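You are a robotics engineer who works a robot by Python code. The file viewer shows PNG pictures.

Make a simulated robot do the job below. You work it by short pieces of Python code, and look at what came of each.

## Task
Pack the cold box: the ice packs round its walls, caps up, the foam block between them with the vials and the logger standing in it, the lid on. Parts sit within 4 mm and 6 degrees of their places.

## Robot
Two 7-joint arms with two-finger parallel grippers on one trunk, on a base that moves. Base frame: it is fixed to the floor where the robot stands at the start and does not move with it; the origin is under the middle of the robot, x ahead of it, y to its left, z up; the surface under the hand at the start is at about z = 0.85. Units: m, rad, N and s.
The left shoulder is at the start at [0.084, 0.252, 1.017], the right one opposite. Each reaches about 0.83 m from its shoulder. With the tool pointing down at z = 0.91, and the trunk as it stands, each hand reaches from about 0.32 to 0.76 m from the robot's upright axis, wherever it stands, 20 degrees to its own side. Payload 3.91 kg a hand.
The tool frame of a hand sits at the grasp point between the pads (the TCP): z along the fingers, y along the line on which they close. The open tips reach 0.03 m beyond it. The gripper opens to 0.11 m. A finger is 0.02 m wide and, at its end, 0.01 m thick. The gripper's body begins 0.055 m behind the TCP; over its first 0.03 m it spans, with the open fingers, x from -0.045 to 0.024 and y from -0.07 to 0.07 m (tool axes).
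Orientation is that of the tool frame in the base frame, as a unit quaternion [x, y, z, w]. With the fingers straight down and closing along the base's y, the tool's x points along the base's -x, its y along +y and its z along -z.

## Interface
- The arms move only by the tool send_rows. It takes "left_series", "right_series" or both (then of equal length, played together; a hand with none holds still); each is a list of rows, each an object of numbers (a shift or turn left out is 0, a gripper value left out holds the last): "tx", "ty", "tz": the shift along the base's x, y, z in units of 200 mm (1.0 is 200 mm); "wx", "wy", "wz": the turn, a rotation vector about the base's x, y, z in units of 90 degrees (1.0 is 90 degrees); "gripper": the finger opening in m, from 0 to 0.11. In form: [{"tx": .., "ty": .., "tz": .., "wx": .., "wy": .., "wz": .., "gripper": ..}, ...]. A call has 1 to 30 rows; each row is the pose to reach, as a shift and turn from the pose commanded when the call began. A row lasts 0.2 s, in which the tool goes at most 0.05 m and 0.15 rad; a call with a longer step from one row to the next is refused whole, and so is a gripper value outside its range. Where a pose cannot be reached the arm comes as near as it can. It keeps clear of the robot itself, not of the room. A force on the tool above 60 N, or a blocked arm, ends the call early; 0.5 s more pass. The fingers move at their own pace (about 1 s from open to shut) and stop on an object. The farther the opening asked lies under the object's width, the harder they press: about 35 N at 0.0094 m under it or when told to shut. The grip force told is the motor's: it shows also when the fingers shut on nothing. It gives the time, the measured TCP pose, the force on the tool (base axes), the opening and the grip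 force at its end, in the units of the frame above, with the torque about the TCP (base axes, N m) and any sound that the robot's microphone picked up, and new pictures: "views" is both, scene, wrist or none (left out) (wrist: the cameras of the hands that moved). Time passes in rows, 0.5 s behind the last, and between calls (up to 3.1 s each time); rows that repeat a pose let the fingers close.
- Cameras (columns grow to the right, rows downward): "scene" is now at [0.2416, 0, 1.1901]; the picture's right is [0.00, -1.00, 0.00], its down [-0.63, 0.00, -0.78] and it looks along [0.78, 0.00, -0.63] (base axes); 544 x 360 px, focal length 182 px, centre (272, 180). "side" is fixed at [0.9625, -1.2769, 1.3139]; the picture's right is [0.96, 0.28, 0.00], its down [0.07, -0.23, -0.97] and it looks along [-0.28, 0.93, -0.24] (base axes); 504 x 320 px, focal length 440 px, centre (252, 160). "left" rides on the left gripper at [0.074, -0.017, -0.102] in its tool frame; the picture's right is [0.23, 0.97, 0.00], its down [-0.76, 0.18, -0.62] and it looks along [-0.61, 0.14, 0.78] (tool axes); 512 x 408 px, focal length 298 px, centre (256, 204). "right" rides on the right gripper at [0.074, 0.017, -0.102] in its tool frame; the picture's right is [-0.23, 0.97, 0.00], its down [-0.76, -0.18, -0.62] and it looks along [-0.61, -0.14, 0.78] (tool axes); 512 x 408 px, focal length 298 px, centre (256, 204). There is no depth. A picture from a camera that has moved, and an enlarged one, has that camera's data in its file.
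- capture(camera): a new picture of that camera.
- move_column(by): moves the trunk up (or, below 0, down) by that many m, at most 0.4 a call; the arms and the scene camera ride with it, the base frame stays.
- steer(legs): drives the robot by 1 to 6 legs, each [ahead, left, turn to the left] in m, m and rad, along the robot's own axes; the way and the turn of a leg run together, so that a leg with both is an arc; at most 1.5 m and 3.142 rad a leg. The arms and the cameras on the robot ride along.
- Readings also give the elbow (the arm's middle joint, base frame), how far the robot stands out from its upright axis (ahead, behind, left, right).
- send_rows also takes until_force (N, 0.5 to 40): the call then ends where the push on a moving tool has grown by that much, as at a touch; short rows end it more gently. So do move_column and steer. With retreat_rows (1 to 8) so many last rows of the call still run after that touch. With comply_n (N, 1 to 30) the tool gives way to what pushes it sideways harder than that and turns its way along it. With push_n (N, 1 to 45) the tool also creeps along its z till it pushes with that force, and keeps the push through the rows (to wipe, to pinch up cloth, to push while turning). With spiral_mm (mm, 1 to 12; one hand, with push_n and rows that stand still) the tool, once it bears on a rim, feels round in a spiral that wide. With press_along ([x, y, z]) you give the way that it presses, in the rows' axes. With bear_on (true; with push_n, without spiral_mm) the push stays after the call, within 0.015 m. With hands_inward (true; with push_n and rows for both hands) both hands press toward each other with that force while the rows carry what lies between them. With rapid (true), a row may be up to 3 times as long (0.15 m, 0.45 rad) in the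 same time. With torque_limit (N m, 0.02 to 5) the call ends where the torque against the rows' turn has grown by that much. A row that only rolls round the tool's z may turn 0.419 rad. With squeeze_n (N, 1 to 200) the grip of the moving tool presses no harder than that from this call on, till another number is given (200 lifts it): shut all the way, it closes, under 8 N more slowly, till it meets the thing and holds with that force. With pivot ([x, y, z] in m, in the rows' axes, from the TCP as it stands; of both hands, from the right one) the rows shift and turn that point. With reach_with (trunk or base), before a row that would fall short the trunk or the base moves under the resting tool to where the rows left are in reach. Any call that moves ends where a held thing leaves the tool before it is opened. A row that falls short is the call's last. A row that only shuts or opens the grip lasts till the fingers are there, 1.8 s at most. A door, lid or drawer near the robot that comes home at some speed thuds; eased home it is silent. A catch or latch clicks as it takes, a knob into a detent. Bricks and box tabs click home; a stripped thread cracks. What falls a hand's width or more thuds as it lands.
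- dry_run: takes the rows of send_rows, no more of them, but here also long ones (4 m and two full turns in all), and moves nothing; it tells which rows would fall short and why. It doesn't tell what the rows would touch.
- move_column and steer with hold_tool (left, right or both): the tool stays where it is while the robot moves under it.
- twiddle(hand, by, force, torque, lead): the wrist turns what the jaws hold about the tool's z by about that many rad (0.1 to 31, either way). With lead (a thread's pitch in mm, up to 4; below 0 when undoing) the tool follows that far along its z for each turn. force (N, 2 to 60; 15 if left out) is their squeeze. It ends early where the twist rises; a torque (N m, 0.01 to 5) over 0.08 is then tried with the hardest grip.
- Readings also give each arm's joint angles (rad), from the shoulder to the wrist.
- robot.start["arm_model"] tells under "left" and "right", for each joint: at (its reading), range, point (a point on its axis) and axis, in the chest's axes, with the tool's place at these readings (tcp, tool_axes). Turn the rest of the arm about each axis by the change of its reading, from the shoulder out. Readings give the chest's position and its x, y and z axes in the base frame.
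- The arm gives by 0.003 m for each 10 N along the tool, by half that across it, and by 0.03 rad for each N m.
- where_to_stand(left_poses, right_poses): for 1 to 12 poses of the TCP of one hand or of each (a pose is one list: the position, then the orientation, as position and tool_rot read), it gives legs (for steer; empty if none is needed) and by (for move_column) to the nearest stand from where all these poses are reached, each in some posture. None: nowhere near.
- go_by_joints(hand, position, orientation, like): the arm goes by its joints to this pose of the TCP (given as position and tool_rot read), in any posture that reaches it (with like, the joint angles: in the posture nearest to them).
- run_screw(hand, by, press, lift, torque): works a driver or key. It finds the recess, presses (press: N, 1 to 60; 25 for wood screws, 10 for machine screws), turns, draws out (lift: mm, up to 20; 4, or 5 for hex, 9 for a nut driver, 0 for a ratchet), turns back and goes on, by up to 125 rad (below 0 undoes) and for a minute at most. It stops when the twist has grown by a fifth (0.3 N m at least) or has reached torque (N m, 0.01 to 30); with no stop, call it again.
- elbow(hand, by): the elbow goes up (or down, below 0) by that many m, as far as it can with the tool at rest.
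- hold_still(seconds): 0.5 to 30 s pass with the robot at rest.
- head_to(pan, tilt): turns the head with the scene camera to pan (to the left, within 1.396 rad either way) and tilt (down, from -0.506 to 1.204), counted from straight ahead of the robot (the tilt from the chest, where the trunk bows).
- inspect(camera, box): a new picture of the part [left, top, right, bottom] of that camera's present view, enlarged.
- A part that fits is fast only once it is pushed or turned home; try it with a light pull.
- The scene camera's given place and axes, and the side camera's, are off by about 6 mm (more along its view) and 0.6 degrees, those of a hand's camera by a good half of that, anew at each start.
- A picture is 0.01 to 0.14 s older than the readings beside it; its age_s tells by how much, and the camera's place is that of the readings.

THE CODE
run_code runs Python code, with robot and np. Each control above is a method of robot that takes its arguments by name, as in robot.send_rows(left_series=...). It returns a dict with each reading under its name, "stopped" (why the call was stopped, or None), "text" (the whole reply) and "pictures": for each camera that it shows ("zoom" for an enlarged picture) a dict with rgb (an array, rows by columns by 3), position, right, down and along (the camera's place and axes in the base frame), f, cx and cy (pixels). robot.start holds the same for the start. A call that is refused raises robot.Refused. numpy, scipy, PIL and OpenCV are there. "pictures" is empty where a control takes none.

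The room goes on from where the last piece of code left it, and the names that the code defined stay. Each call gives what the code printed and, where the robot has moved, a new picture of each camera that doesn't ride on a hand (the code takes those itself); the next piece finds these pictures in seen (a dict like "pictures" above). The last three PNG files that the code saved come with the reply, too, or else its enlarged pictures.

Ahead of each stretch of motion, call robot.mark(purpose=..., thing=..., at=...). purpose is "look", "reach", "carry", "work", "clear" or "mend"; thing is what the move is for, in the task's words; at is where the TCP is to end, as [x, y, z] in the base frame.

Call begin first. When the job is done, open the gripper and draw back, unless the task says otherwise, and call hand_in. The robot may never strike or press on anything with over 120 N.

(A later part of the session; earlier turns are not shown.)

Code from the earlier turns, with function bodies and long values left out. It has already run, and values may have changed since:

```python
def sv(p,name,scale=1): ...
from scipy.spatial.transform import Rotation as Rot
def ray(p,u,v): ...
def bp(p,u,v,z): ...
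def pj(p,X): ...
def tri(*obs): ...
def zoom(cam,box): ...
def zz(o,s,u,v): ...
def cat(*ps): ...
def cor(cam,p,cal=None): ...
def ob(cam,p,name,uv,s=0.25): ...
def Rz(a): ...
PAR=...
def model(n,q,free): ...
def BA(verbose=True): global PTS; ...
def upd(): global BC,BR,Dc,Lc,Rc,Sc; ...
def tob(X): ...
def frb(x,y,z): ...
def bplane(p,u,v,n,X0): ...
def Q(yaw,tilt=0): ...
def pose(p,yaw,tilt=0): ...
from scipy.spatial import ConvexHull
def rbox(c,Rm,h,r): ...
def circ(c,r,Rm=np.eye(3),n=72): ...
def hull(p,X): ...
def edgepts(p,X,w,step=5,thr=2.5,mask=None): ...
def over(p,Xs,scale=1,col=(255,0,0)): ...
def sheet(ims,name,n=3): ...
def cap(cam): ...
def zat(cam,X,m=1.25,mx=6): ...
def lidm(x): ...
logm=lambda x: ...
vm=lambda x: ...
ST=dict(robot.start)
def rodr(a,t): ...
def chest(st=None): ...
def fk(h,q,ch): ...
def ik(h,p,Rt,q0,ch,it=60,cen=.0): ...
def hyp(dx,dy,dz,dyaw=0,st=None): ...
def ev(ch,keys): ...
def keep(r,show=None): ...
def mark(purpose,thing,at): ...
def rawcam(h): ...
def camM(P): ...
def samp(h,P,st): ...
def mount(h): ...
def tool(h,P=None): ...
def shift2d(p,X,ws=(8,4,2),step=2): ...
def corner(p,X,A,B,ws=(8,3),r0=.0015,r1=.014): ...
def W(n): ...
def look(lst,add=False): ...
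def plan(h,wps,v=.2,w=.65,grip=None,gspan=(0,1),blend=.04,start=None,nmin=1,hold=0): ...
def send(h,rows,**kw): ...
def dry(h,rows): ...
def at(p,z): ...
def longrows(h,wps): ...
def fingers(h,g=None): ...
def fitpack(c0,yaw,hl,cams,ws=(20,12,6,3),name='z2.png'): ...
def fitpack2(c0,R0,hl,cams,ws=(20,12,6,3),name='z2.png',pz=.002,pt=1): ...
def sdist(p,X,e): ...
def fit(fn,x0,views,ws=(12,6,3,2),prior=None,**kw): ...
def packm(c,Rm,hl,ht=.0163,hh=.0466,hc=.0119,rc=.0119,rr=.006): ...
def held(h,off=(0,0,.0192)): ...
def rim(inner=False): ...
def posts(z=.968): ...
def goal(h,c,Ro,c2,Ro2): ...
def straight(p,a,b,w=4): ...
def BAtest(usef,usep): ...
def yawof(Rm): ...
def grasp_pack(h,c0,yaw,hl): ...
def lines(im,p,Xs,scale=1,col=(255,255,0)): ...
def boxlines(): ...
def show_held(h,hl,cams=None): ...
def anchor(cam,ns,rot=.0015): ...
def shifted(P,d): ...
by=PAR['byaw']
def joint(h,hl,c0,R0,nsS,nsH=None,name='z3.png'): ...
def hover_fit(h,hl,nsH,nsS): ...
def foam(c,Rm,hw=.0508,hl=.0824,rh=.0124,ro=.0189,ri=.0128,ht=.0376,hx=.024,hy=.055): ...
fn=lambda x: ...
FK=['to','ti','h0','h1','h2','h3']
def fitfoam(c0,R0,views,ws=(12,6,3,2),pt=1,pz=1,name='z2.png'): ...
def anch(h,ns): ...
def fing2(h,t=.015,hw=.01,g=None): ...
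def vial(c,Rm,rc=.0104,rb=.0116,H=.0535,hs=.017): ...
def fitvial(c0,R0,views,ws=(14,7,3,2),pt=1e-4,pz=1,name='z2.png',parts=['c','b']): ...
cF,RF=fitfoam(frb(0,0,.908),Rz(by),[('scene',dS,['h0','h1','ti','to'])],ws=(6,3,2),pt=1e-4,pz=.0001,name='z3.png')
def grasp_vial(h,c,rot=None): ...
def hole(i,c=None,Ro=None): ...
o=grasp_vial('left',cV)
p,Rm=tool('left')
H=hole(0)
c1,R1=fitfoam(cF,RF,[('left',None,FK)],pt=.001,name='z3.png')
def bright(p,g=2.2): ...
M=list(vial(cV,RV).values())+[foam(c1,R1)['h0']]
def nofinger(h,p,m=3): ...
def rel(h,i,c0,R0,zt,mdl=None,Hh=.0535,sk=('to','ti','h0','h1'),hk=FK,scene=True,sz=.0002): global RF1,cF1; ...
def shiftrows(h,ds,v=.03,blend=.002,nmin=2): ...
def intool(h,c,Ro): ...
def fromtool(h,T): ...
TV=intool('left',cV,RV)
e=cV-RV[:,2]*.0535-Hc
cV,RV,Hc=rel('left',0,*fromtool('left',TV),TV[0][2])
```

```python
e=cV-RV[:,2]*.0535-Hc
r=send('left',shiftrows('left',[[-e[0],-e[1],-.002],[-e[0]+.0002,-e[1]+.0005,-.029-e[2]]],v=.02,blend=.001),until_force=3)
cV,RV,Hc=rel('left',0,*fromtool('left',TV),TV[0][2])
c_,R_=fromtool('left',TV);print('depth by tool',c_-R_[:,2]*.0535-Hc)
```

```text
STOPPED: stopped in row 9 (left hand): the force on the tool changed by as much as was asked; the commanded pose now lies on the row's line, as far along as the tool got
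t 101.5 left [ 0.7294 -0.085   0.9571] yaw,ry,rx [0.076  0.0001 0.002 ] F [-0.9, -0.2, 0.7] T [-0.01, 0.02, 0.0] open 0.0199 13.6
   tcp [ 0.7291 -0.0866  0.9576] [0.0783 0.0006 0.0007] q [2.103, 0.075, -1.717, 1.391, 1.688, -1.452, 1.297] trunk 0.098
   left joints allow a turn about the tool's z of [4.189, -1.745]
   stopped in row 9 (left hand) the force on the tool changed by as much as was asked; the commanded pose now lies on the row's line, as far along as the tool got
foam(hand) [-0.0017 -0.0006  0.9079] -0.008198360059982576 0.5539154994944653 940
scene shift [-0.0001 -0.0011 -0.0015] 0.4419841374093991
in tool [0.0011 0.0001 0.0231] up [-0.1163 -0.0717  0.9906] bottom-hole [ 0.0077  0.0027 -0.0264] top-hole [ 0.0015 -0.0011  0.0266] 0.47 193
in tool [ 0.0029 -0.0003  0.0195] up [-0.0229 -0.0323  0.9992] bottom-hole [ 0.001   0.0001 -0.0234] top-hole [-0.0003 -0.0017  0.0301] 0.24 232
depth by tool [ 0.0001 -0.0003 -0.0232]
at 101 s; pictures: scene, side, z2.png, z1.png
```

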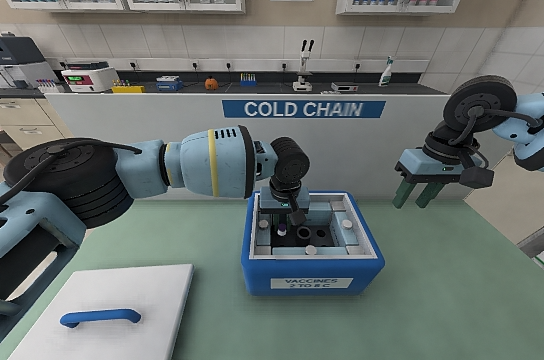

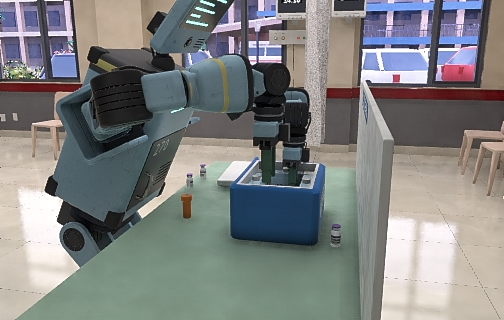

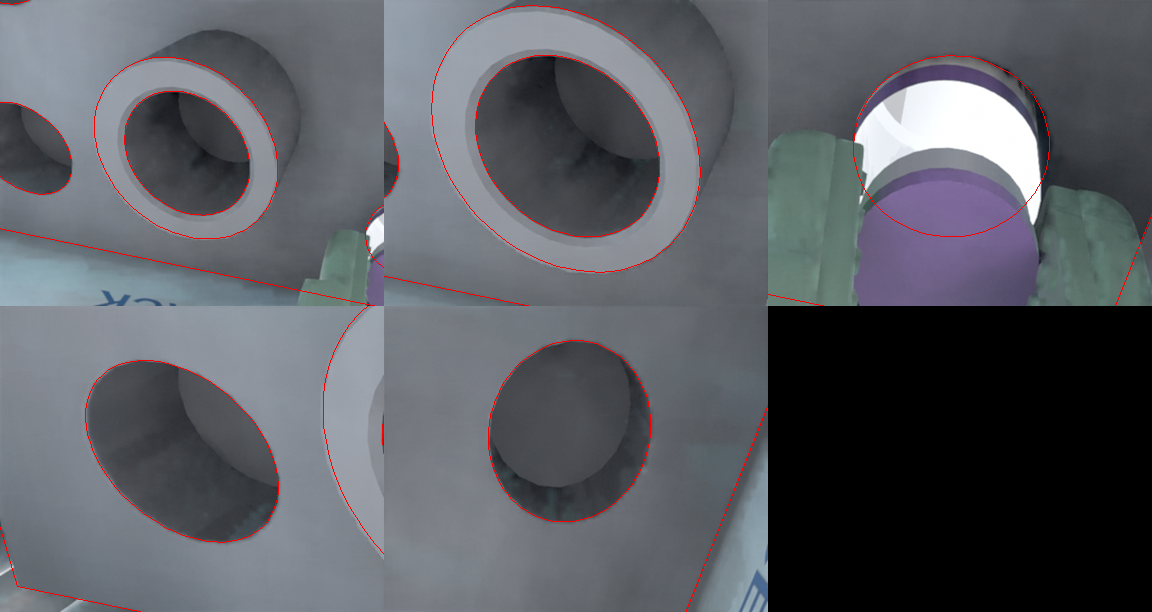

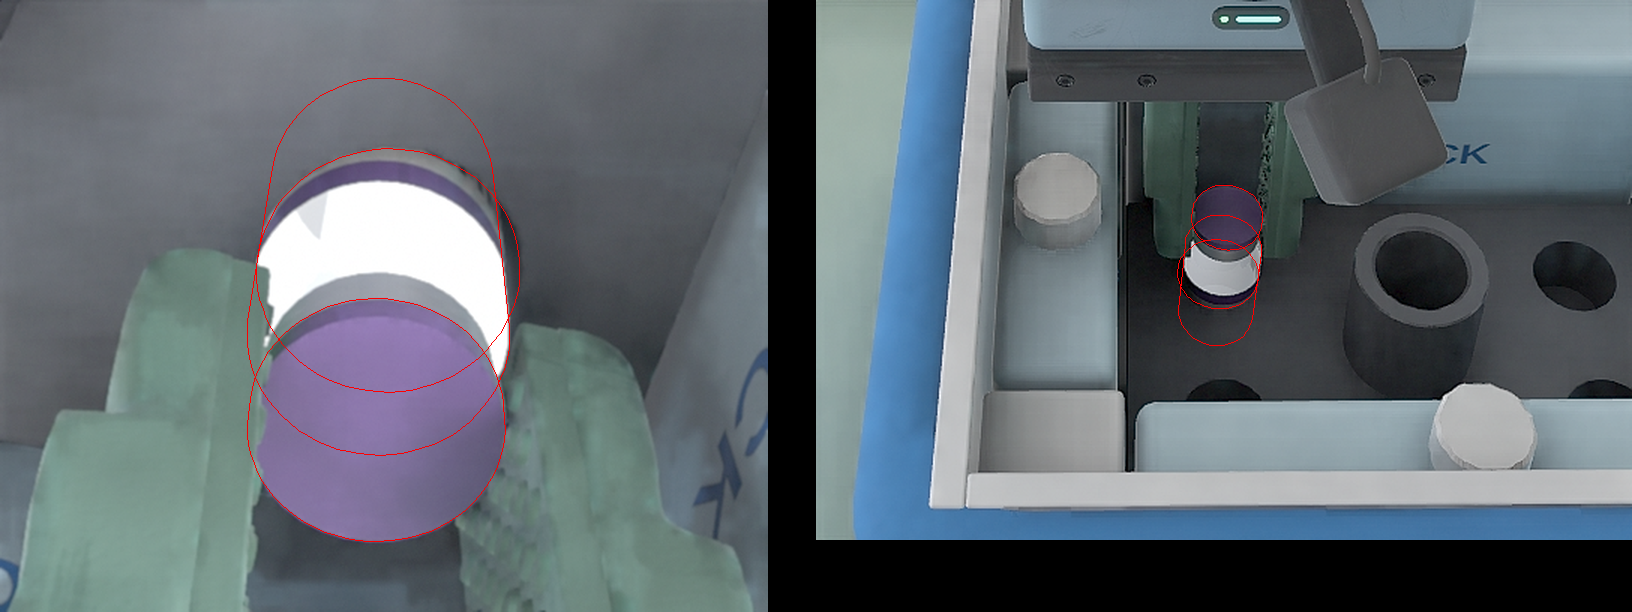

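```python
SH=np.array([-.12,-.30,0]);v1,v2,v4=PTS['v1'],PTS['v2'],PTS['v4'];p,Rm=tool('left')
seq=[(at(p,1.06),Q(by)),(at(v2-SH,1.05),Q(by+.4)),(at(v2-SH,.92),Q(by+.4)),(at(v2-SH,1.0),Q(by+.4)),(at(hole(3)-SH,1.09),Q(by)),(at(hole(3)-SH,.957),Q(by)),(at(hole(3)-SH,1.06),Q(by)),(at(v1-SH,1.0),Q(by+.4)),(at(v1-SH,.92),Q(by+.4)),(at(hole(2)-SH,1.09),Q(by)),(at(PTS['log']-SH,1.05),Q(by)),(at(PTS['log']-SH,.93),Q(by)),(at(BC-SH,1.1),Q(by))]
dry('left',longrows('left',seq))
lidc=np.array([.511,.266,0])
dry('left',longrows('left',[(at(p,1.06),Q(by)),(at(BC-SH,1.06),Q(by)),(at(lidc-SH,1.05),Q(.143-np.pi/2)),(at(lidc-SH,.925),Q(.143-np.pi/2)),(at(lidc-SH,1.1),Q(.143-np.pi/2)),(at(BC-SH,1.1),Q(by-np.pi/2))]))
dry('left',longrows('left',[(at(p,1.06),Q(by)),(at(BC-SH,1.06),Q(by)),(at(lidc-SH,1.05),Q(.143+np.pi/2)),(at(lidc-SH,.925),Q(.143+np.pi/2)),(at(lidc-SH,1.1),Q(.143+np.pi/2)),(at(BC-SH,1.1),Q(by+np.pi/2))]))
tl=.12;q4=Q(by,tl);zt=q4.as_matrix()[:,2];print(zt)
g4=v4-zt*.0197
dry('right',longrows('right',[(at(g4,1.06),q4),(g4,q4),(at(g4,1.09),q4),(at(hole(1),1.09),q4),(at(hole(1),.957),q4)]))
q,e=ik('right',g4,q4.as_matrix(),ST['right_joint angles'],chest());x,Rm_,P,A=fk('right',q,chest());print(q,e,tob(P[5]),BR.T@A[5],BR.T@A[4],tob(v4))
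Sn=shifted(cap('scene'),np.zeros(6))
z=cor('scene',zoom('scene',[400,170,490.667,230]));sv(z,'z1.png',2);zW=z
z=zat('side',[np.array(ST['right_position'])+[-.12,0,-.04],np.array(ST['right_position'])+[.08,0,.27]],1.05)
pr,Rr=tool('right');lines(over(z,[],3),z,[np.array([[xx,0,-.26],[xx,0,0]])@Rr.T+pr for xx in(-.045,-.057)]+[np.array([[-.1,0,zq],[.1,0,zq]])@Rr.T+pr for zq in(-.055,-.09,-.19)],3).save('z2.png')
print('wall',tob(bp(Sn,*zz((0,0),1,463,200),.848)),tob(bp(Sn,122,200,.848)))
```

```text
13 every row is in reach
6 every row is in reach
6 every row is in reach
[ 0.1193  0.0094 -0.9928]
5 every row is in reach
[ 2.1     0.5242 -1.8689  1.2779 -1.5035  1.2642 -2.3916] 6.0636994092733764e-06 [ 0.1302 -0.1243  1.1099] [-0.6767  0.7318 -0.0816] [ 0.7287  0.6498 -0.2162] [ 0.1553 -0.1244  0.9016]
wall [ 0.2096 -0.6479  0.848 ] [0.2148 0.6413 0.848 ]
at 101 s; pictures: scene, side, z1.png, z2.png
```

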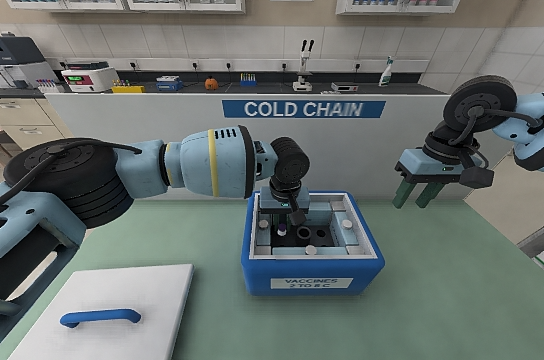

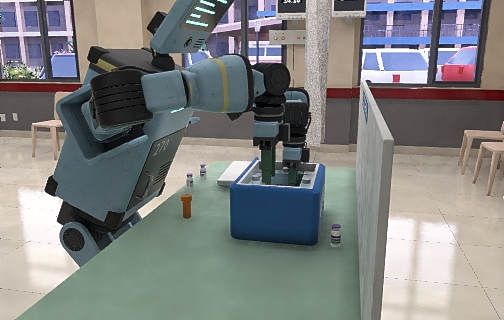

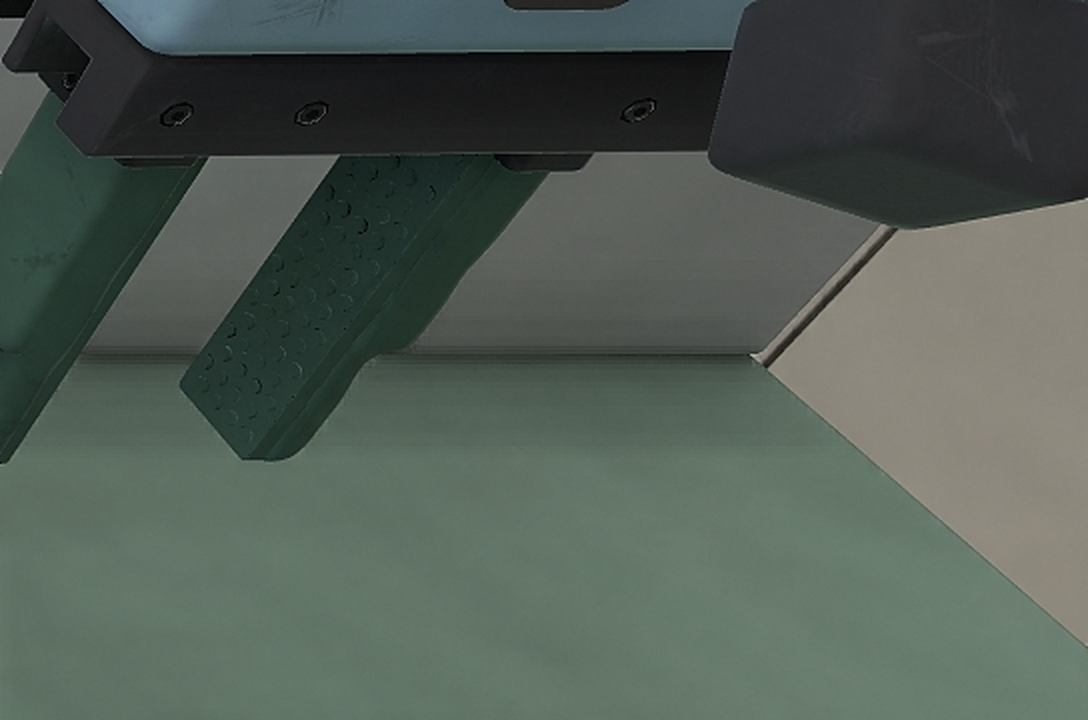

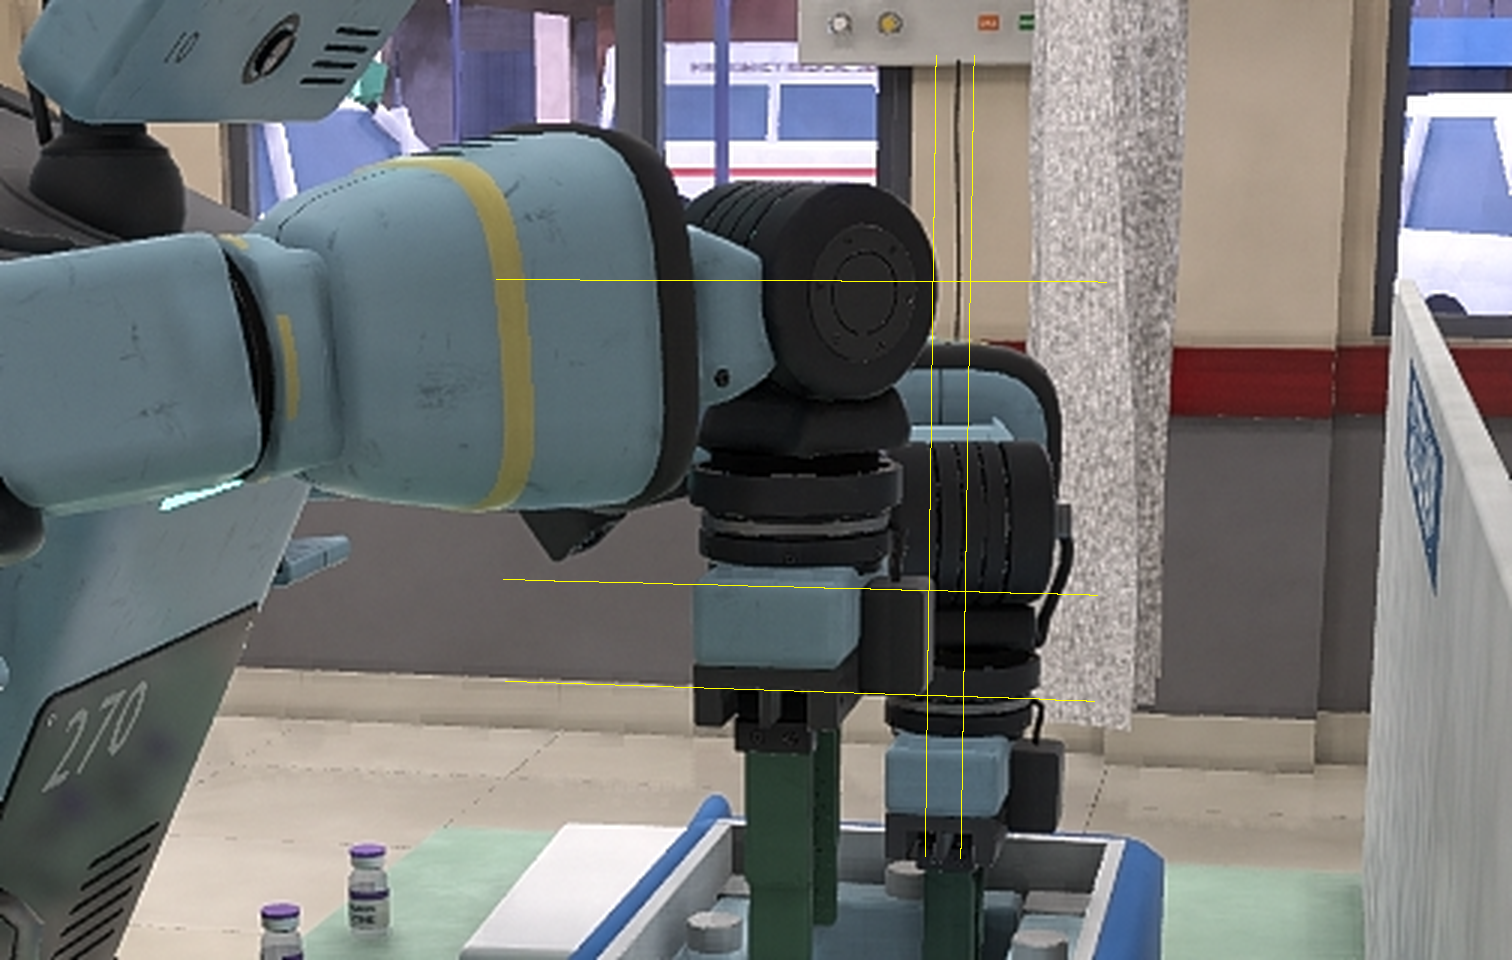

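```python
p,Rm=tool('left');waitL=at(v2-SH,1.03)
mark('clear','vial',waitL)
r=send('left',[{'gripper':.027}])
r=send('left',plan('left',[(at(p,1.065),None),(at(waitL,1.05),Q(by+.2))],blend=.03,v=.22,grip=.04,gspan=(.4,1)))
tl=.08;q4=Q(by,tl);zt=q4.as_matrix()[:,2];g4=v4-zt*.0197
new=look([('side',['v4'])])
assert np.linalg.norm(new[0][3]-pj(cap('side'),v4))<.5
mark('reach','vial',g4)
r=send('right',plan('right',[(at(g4,1.06),q4),(at(g4,.985),None)],blend=.025,v=.15,grip=.04))
cV,RV=fitvial(v4,np.eye(3),[('right',None),('side',None)],ws=(20,10,4,2),parts=['c'],pz=.0002)
sheet([over(cap('right'),[],1.5),over(zat('side',[at(g4,.85),at(g4,1.22)],1.05),[],1.5)],'z1.png')
sv(bright(zat('scene',rim(1),1.0),1.5),'z3.png',2)
```

```text
t 102.0 left [ 0.7294 -0.085   0.957 ] yaw,ry,rx [0.076  0.0001 0.002 ] F [-0.9, -0.3, -0.1] T [0.01, -0.04, 0.01] open 0.027 0.1
   tcp [ 0.729  -0.0867  0.9575] [0.0783 0.0007 0.0007] q [2.103, 0.075, -1.717, 1.391, 1.688, -1.452, 1.297] trunk 0.098
   left_mean force [-0.1, 0.25, 0.5]
   right_mean force [0.25, -0.17, 0.0]
   left joints allow a turn about the tool's z of [4.189, -1.745]
t 106.0 left [0.4531 0.3761 1.0499] yaw,ry,rx [ 0.277   0.0014 -0.0042] F [0.0, -0.8, 0.2] T [0.01, 0.01, 0.0] open 0.04 0.1
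   tcp [0.4517 0.3756 1.0497] [ 0.2801  0.0022 -0.0035] q [2.365, 1.827, -1.531, 2.386, 1.799, -1.895, 0.791] trunk 0.098
   left joints allow a turn about the tool's z of [3.84, -2.094]
side v4 [-0.01  0.04]; t 108.2 right [ 0.8716 -0.2528  0.9845] yaw,ry,rx [ 0.0823 -0.0779  0.0052] F [0.2, -0.5, 0.3] T [0.0, 0.01, 0.01] open 0.0394 0.0
   tcp [ 0.8729 -0.2522  0.9845] [ 0.0798 -0.0799  0.007 ] q [2.182, 0.51, -1.822, 1.225, -1.421, 1.407, -2.449] trunk 0.098
   right joints allow a turn about the tool's z of [5.585, -0.524]
vial [ 0.8743 -0.2519  0.9017] up [ 0. -0.  1.] 0.264045015653096 139
at 108 s; pictures: scene, side, z2.png, z1.png, z3.png
```

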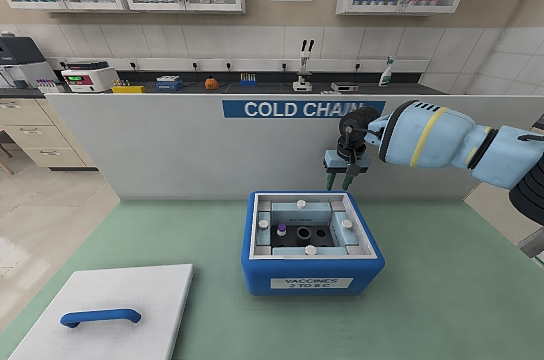

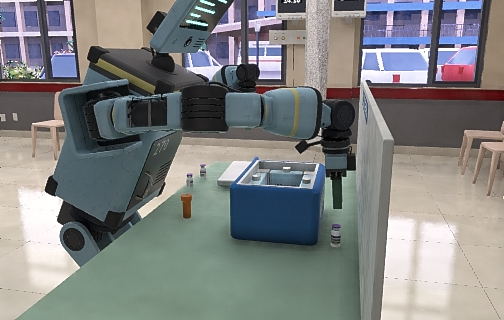

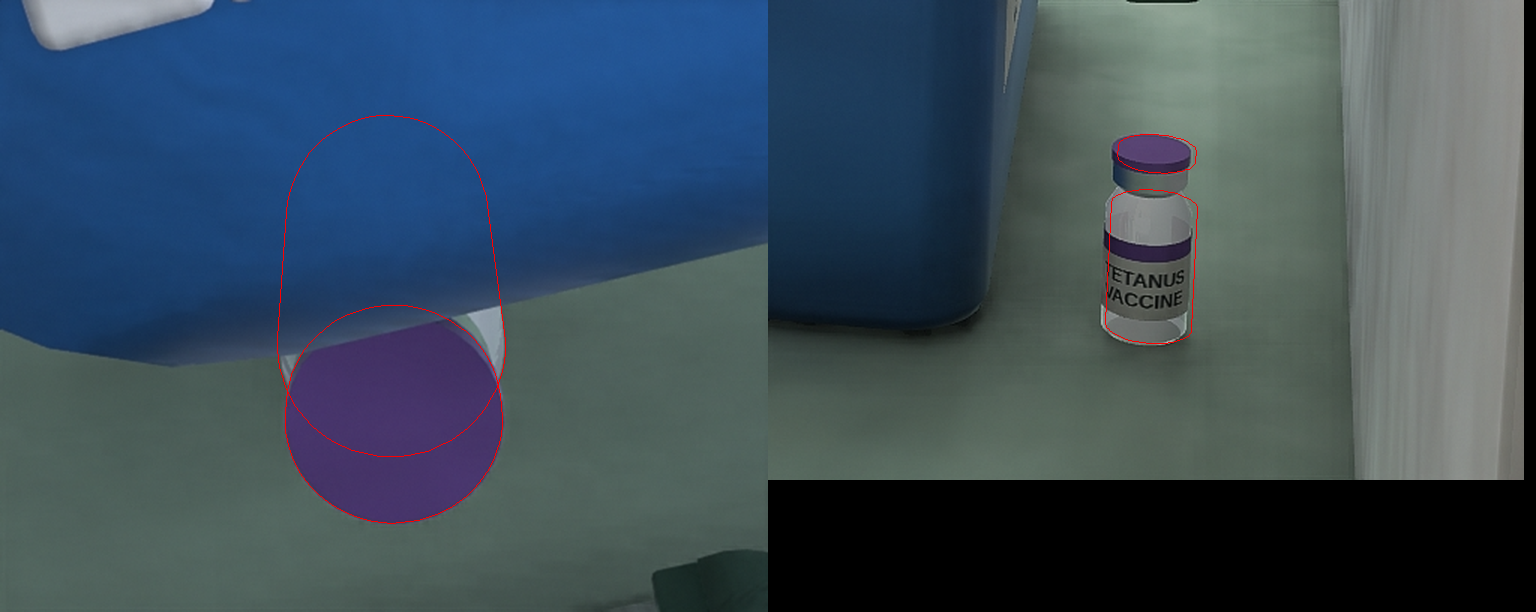

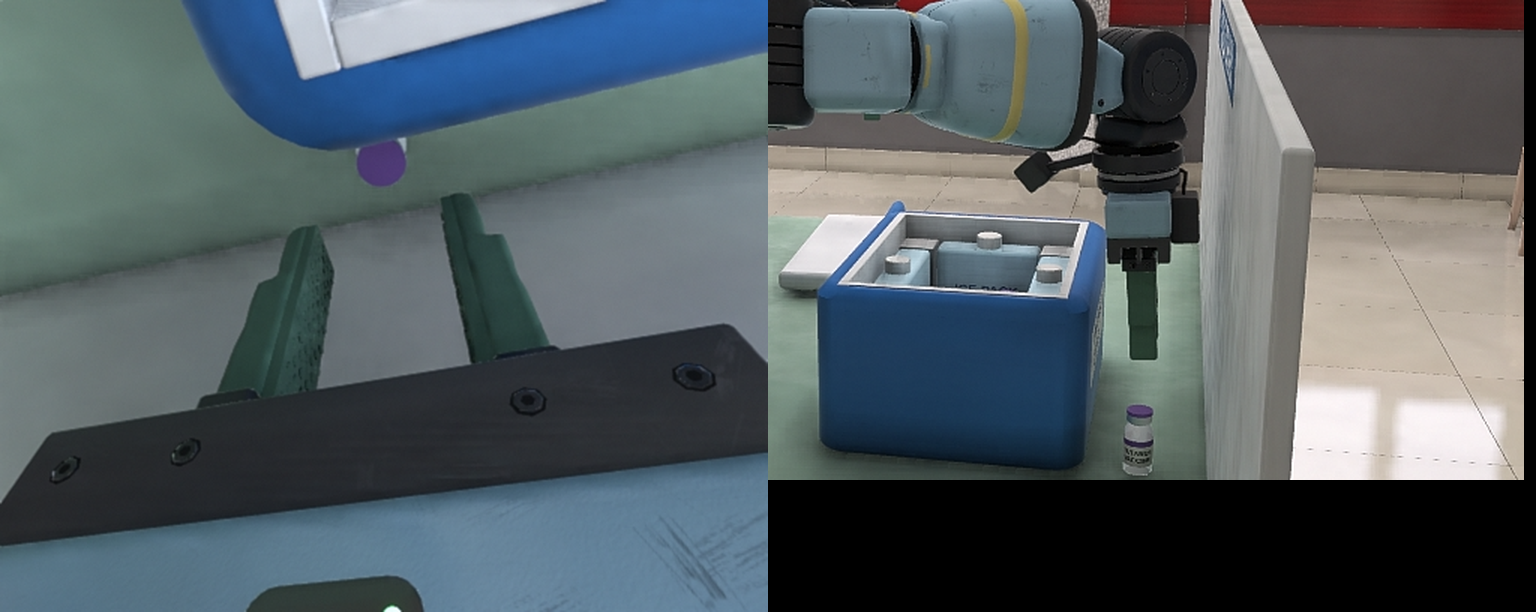

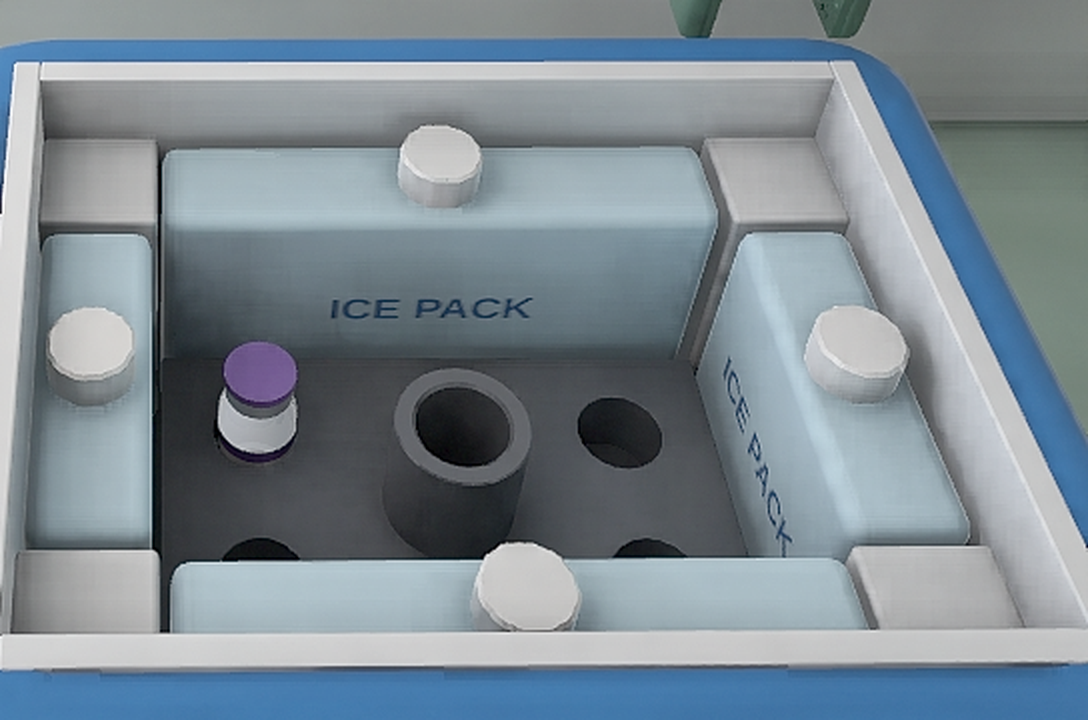

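```python
g4=cV-zt*.0197
mark('reach','vial',g4)
r=send('right',plan('right',[(g4,None)],v=.06))
M=fingers('right')+list(vial(v4,np.eye(3)).values())
sheet([over(cap('right'),[],1.5),over(zat('side',np.vstack(M),1.3),M,1.5),over(zat('side',[at(g4,.85),at(g4,1.16)],1.05),[],1.5)],'z1.png',2)
```

```text
t 109.9 right [ 0.8738 -0.2521  0.921 ] yaw,ry,rx [ 0.0823 -0.0759  0.0051] F [-0.3, 1.4, 0.1] T [-0.01, -0.01, 0.0] open 0.0394 0.1
   tcp [ 0.8713 -0.2518  0.92  ] [ 0.0814 -0.0738  0.007 ] q [2.079, 0.503, -1.843, 1.216, -1.478, 1.311, -2.438] trunk 0.098
   right joints allow a turn about the tool's z of [5.411, -0.524]
at 110 s; pictures: scene, side, z1.png
```

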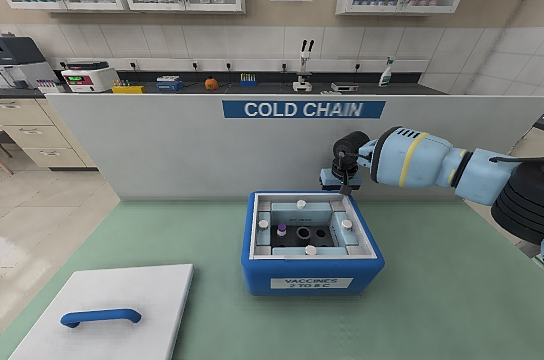

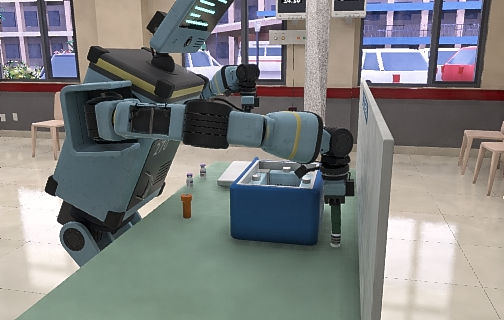

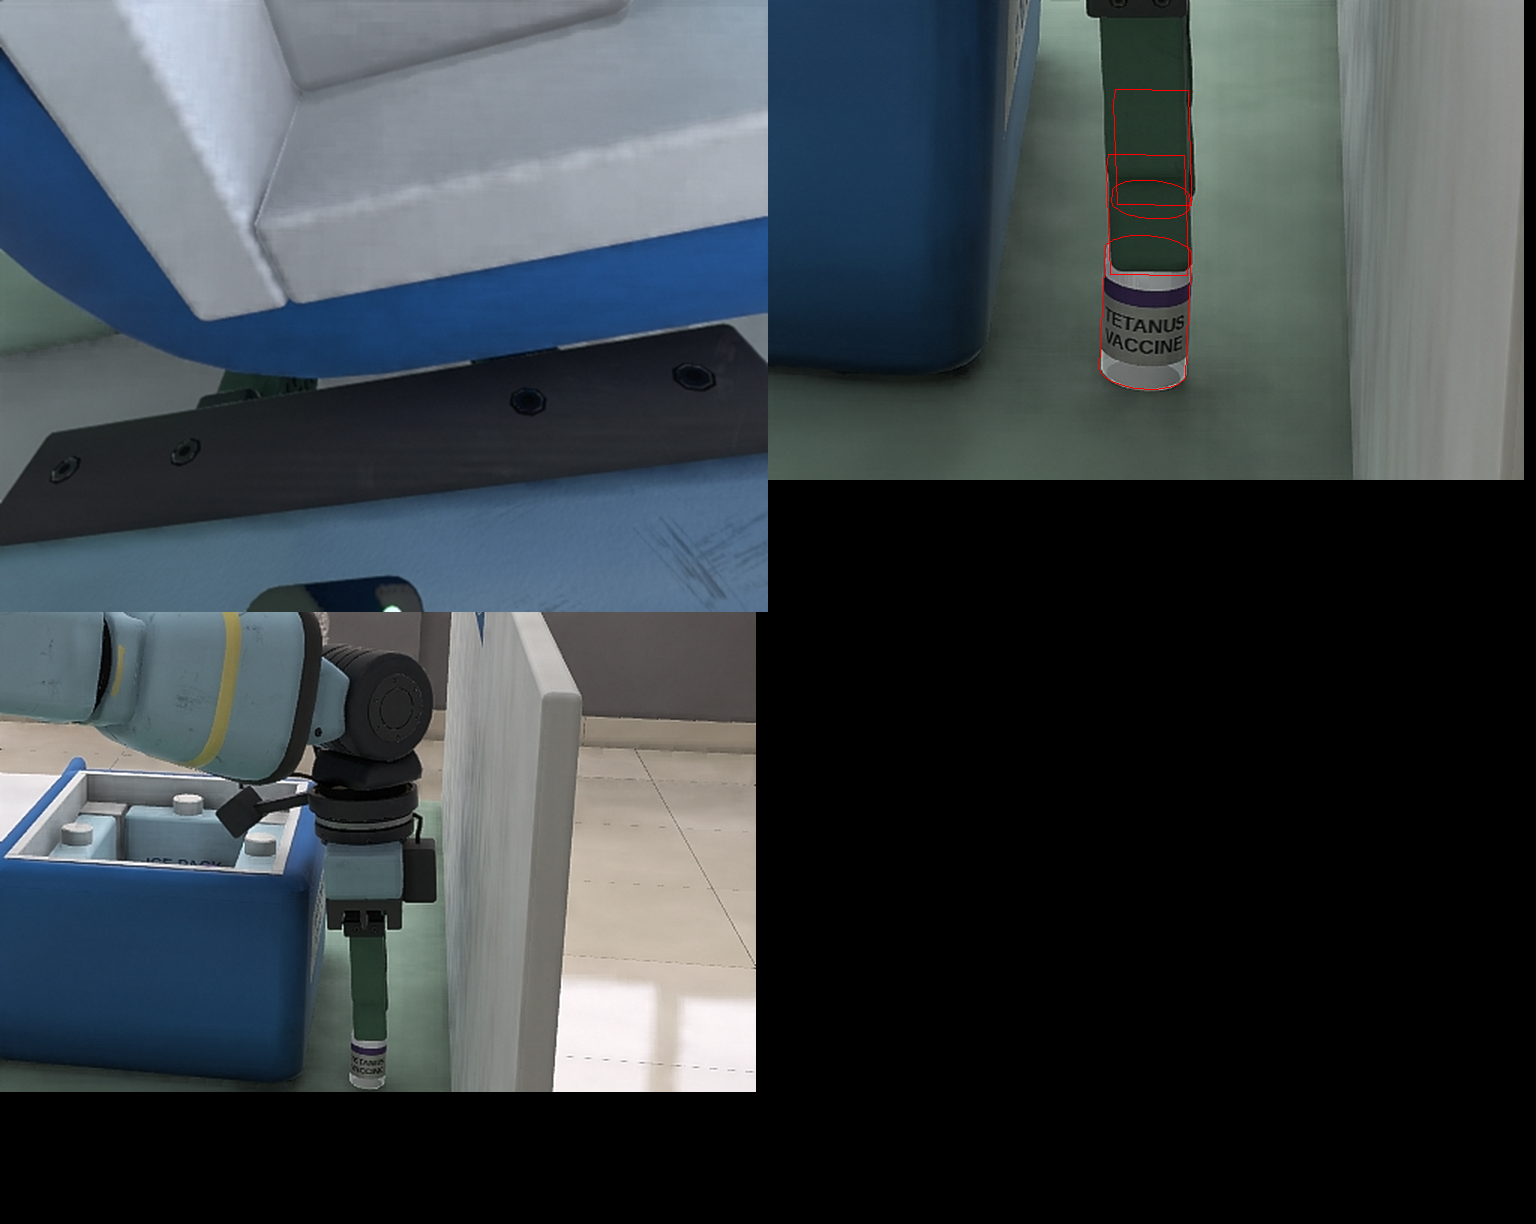

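```python
r=send('right',[{'gripper':0.0}],squeeze_n=15)
assert .016<r['right_opening']<.025
p,Rm=tool('right');TV=(np.array([0,0,.0197]),Rm.T);H=hole(1)-at(zt,0)*.0197
mark('carry','vial',at(H,.957))
r=send('right',plan('right',[(at(p,1.093),None),(at(H,1.093),None),(at(H,.991),None)],v=.15,blend=[.02,.025]))
cV,RV,Hc=rel('right',1,*fromtool('right',TV),TV[0][2],sk=('to','ti','h1'),hk=['to','ti','h1','h2','h3'])
```

```text
t 111.4 right [ 0.8739 -0.2526  0.921 ] yaw,ry,rx [ 0.0823 -0.0759  0.0051] F [-0.1, -1.1, -1.0] T [0.02, 0.01, 0.0] open 0.0199 13.2
   tcp [ 0.8714 -0.2522  0.92  ] [ 0.0813 -0.0742  0.007 ] q [2.079, 0.503, -1.843, 1.218, -1.48, 1.311, -2.438] trunk 0.098
   left_mean force [0.12, 0.12, -0.08]
   right_mean force [0.06, -0.01, 0.14]
   right joints allow a turn about the tool's z of [5.411, -0.524]
t 115.1 right [ 0.7332 -0.1937  0.9916] yaw,ry,rx [ 0.0823 -0.0759  0.0051] F [-0.1, 0.3, 0.4] T [0.0, 0.01, 0.01] open 0.0199 12.8
   tcp [ 0.7321 -0.193   0.9908] [ 0.0807 -0.0783  0.0069] q [2.279, 0.609, -1.834, 1.84, -1.457, 1.382, -1.944] trunk 0.098
   right joints allow a turn about the tool's z of [5.236, -1.047]
foam(hand) [-0.0021  0.0021  0.9075] -0.008793932913282732 0.3392741065100573 748
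scene shift [-0.0006  0.0015 -0.0021] 0.36584673805464263
in tool [0.001  0.0003 0.0184] up [-0.0157  0.0102  0.9998] bottom-hole [-0.0002 -0.0015  0.0114] top-hole [-0.001  -0.001   0.0649] 0.26 386
in tool [0.001  0.0003 0.0184] up [-0.0157  0.0101  0.9998] bottom-hole [-0.0002 -0.0015  0.0114] top-hole [-0.001  -0.001   0.0649] 0.26 385
at 115 s; pictures: scene, side, z2.png, z1.png
```

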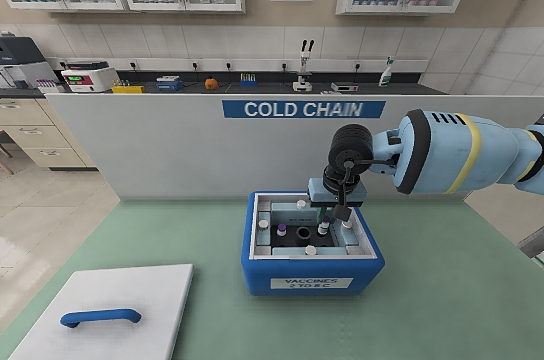

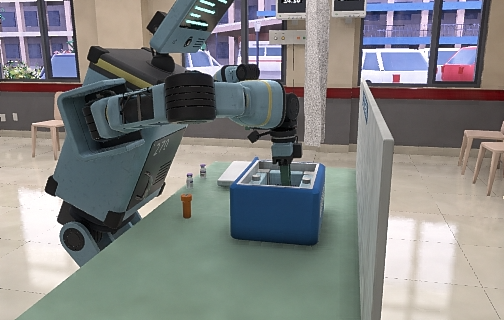

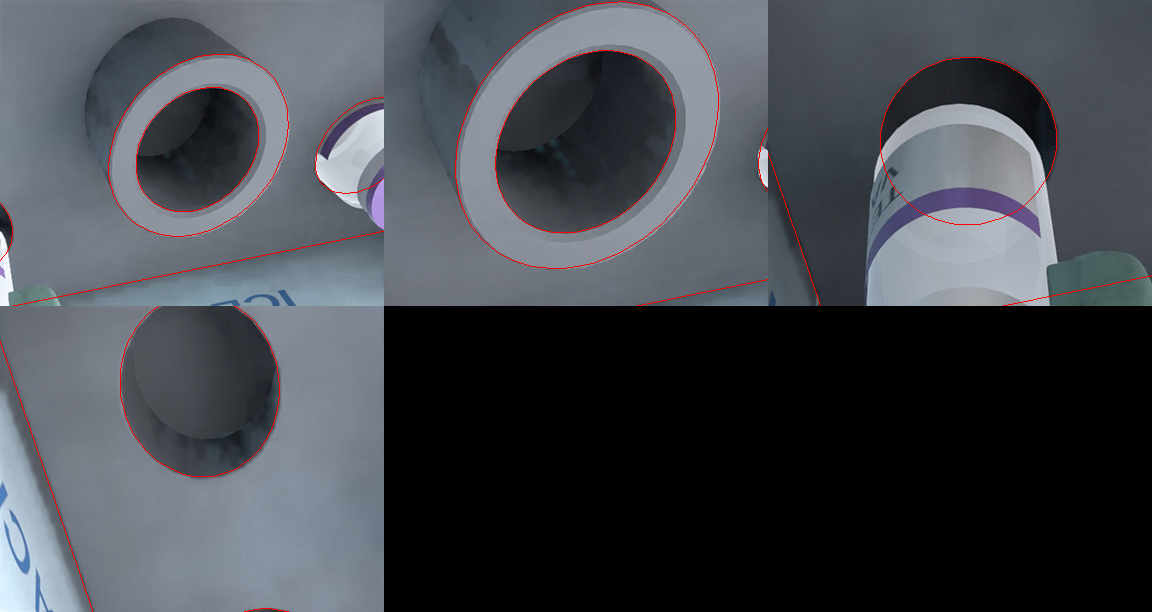

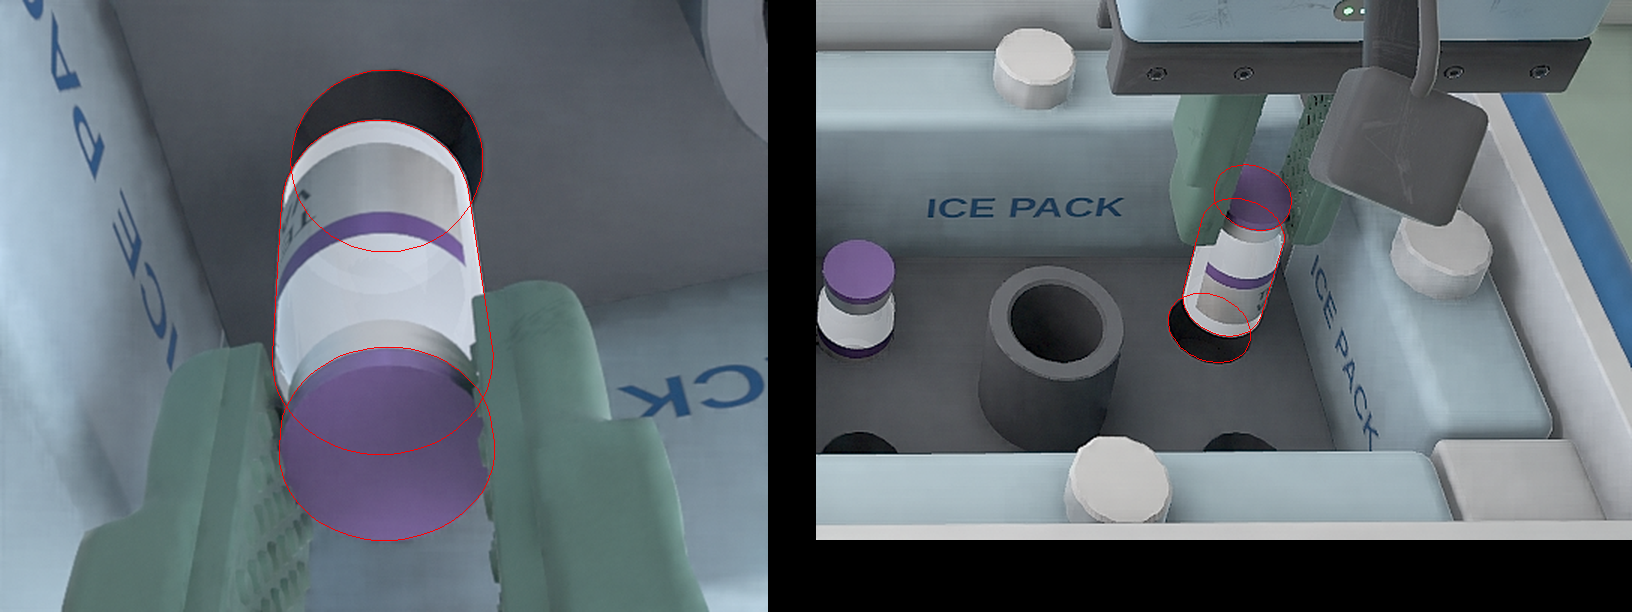

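```python
def insert(h,c,Ro,Hc,Hh=.0535,depth=.029,f=3):
    e=c-Ro[:,2]*Hh-Hc;k=-Ro[:2,2]*.012
    return send(h,shiftrows(h,[[-e[0],-e[1],-min(.005,e[2]/2)],[-e[0],-e[1],-e[2]-.003],[-e[0]+k[0],-e[1]+k[1],-depth-e[2]]],v=.02,blend=.001),until_force=f)
def depth(h,T,i,Hh=.0535,hk=('to','ti')):
    c1,R1=fitfoam(cF,RF,[(h,None,list(hk))],pt=1e-5,name='z3.png',ws=(16,8,4,2));c,Ro=fromtool(h,T);Hc=hole(i,c1,R1);d=c-Ro[:,2]*Hh-Hc;print('depth by tool',d)
    M=list(vial(c,Ro).values())+[circ(Hc,.0124)]
    sheet([over(bright(zat(k,np.vstack(M),1.4),1.6),M,1.5) for k in(h,'scene')],'z1.png');return d
TV=intool('right',cV,RV)
r=insert('right',cV,RV,Hc)
d=depth('right',TV,1,hk=('to','ti','h3'))
```

```text
STOPPED: stopped in row 12 (right hand): the force on the tool changed by as much as was asked; the commanded pose now lies on the row's line, as far along as the tool got
t 118.0 right [ 0.7331 -0.1931  0.9575] yaw,ry,rx [ 0.0823 -0.0759  0.0051] F [0.1, -0.6, 0.8] T [0.02, 0.0, 0.01] open 0.0199 13.1
   tcp [ 0.7332 -0.1925  0.9558] [ 0.0816 -0.0763  0.0066] q [2.215, 0.6, -1.861, 1.84, -1.522, 1.335, -1.925] trunk 0.098
   right joints allow a turn about the tool's z of [4.887, -1.047]
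   stopped in row 12 (right hand) the force on the tool changed by as much as was asked; the commanded pose now lies on the row's line, as far along as the tool got
foam [ 0.7074 -0.1401  0.9078] box [-0.0006  0.0008  0.9078] yaw-by -0.008880829407372587 up [ 0. -0.  1.] 0.42301519555955736 242
depth by tool [-0.0008  0.0001 -0.0239]
at 118 s; pictures: scene, side, z3.png, z1.png
```

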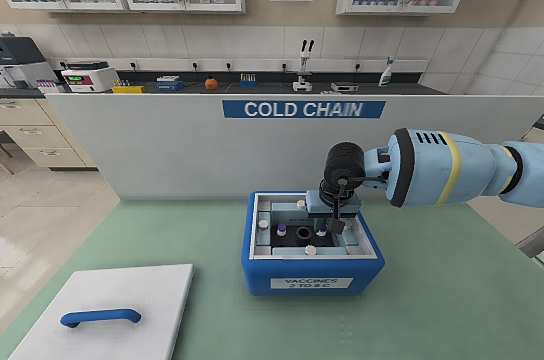

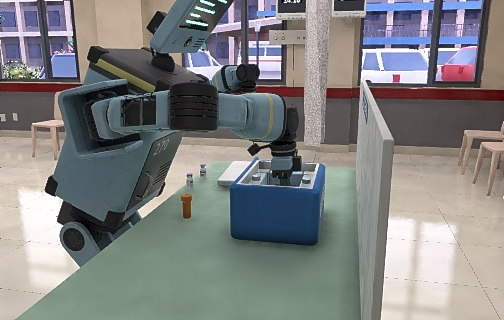

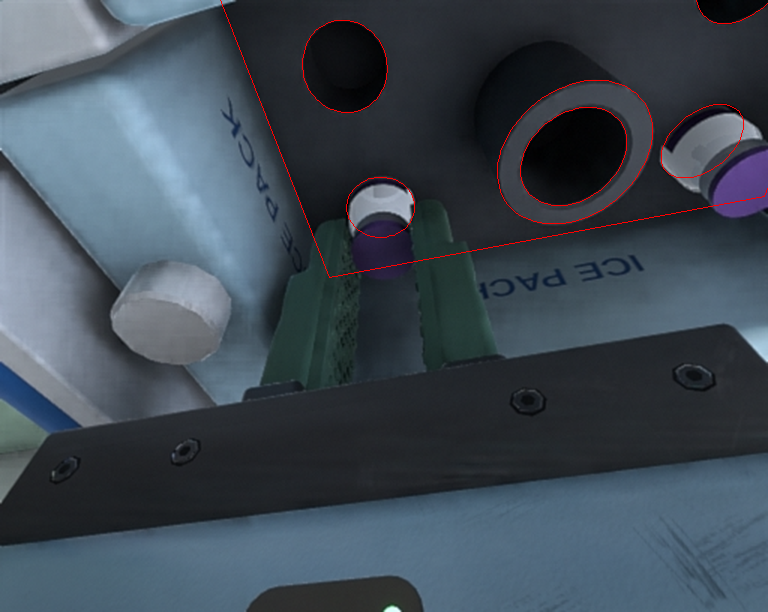

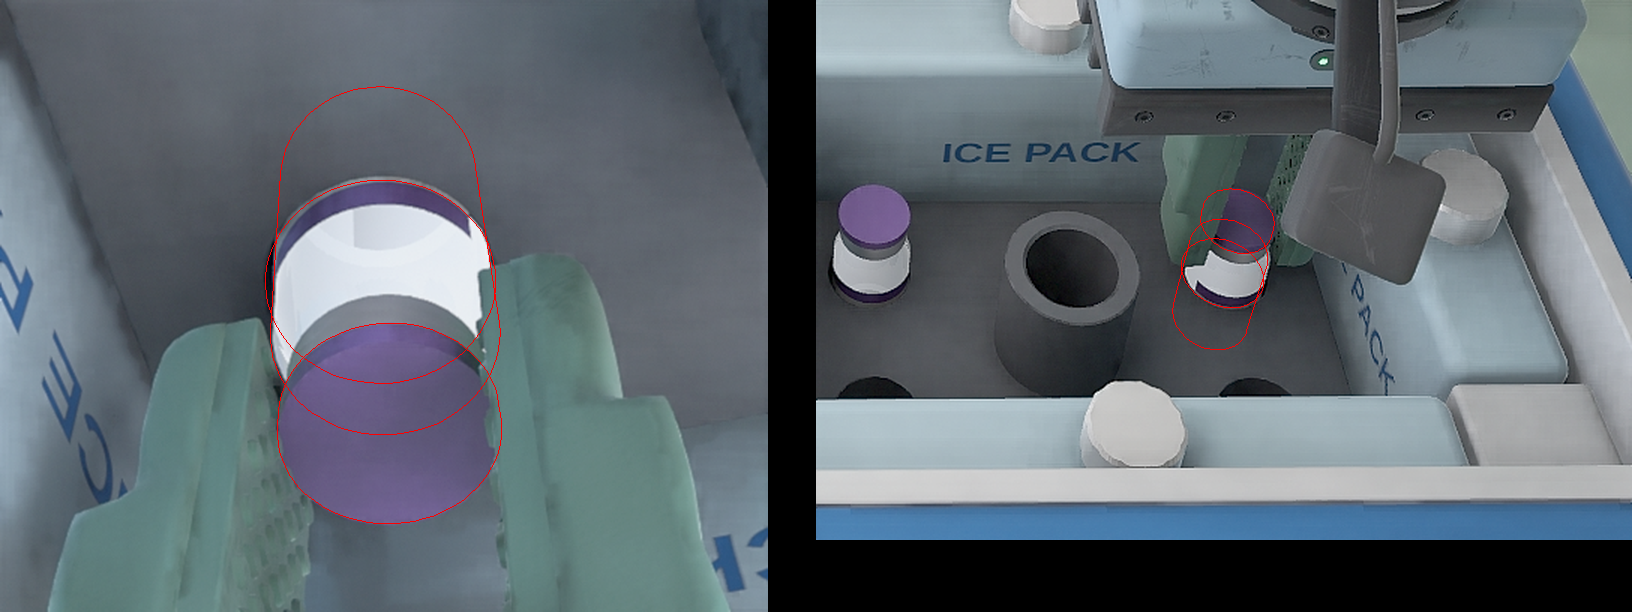

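```python
p,Rm=tool('right');rest=np.array([.66,-.30,1.08])
mark('clear','vial',rest)
r=send('right',[{'gripper':.027}])
r=send('right',plan('right',[(at(p,1.07),None),(rest,None)],blend=.03))
dS=anchor('scene',['NL','FL','lTL','lTR','lBL','lBR'])
sv(bright(zat('scene',rim(1),1.0),1.5),'z3.png',2)
mark('reach','vial',v2+[0,0,.02])
pl,_=tool('left');d=Rz(-ST['robot x, y, heading'][2])@(at(v2,0)-at(pl,0));print(d)
r=keep(robot.steer(legs=[[float(d[0]),float(d[1]),0]]),['left','right']);print(r['robot x, y, heading'],r['chest position'])
sv(cap('left'),'z1.png',2)
```

```text
t 118.5 right [ 0.734  -0.1928  0.9571] yaw,ry,rx [ 0.0823 -0.0759  0.0051] F [-0.1, 0.4, 0.7] T [0.02, 0.01, -0.02] open 0.0269 0.1
   tcp [ 0.7334 -0.192   0.9553] [ 0.0828 -0.0756  0.0054] q [2.215, 0.599, -1.861, 1.834, -1.522, 1.335, -1.929] trunk 0.098
   left_mean force [0.37, -0.39, -0.37]
   right_mean force [0.18, 0.11, 0.16]
   right joints allow a turn about the tool's z of [4.887, -1.047]
t 120.5 right [ 0.6609 -0.2992  1.0826] yaw,ry,rx [ 0.0844 -0.0778  0.0073] F [-0.2, 0.0, 0.0] T [0.02, -0.02, -0.02] open 0.0269 0.1
   tcp [ 0.6604 -0.298   1.0834] [ 0.0812 -0.0784  0.0077] q [2.485, 0.983, -1.744, 2.135, -1.3, 1.588, -2.007] trunk 0.098
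   right joints allow a turn about the tool's z of [5.061, -1.047]
scene NL [-0.11 -0.15]; scene FL [-0.09 -0.21]; scene lTL [-0.17 -0.12]; scene lTR [-0.08 -0.06]; scene lBL [-0.15 -0.14]; scene lBR [-0.07 -0.08]; 
 scene shift [ 0.     -0.0002 -0.0003 -0.0003  0.0003  0.0002] res [-0.02 -0.    0.01  0.07  0.04 -0.   -0.   -0.04  0.02  0.02 -0.02 -0.01]
[-0.1442 -0.2896  0.    ]
t 123.5 left [0.3308 0.07   1.0501] yaw,ry,rx [ 0.2747  0.0017 -0.0023] F [0.5, 0.3, 0.6] T [0.04, -0.06, -0.05] open 0.04 0.1
t 123.5 right [ 0.5403 -0.6057  1.0812] yaw,ry,rx [ 0.0824 -0.0758  0.0071] F [0.5, 0.2, -0.4] T [0.02, 0.01, -0.01] open 0.0269 0.0
[0.1054, -0.3878, 0.079] [0.1466, -0.39, 1.1632]
at 124 s; pictures: scene, side, z3.png, z1.png
```

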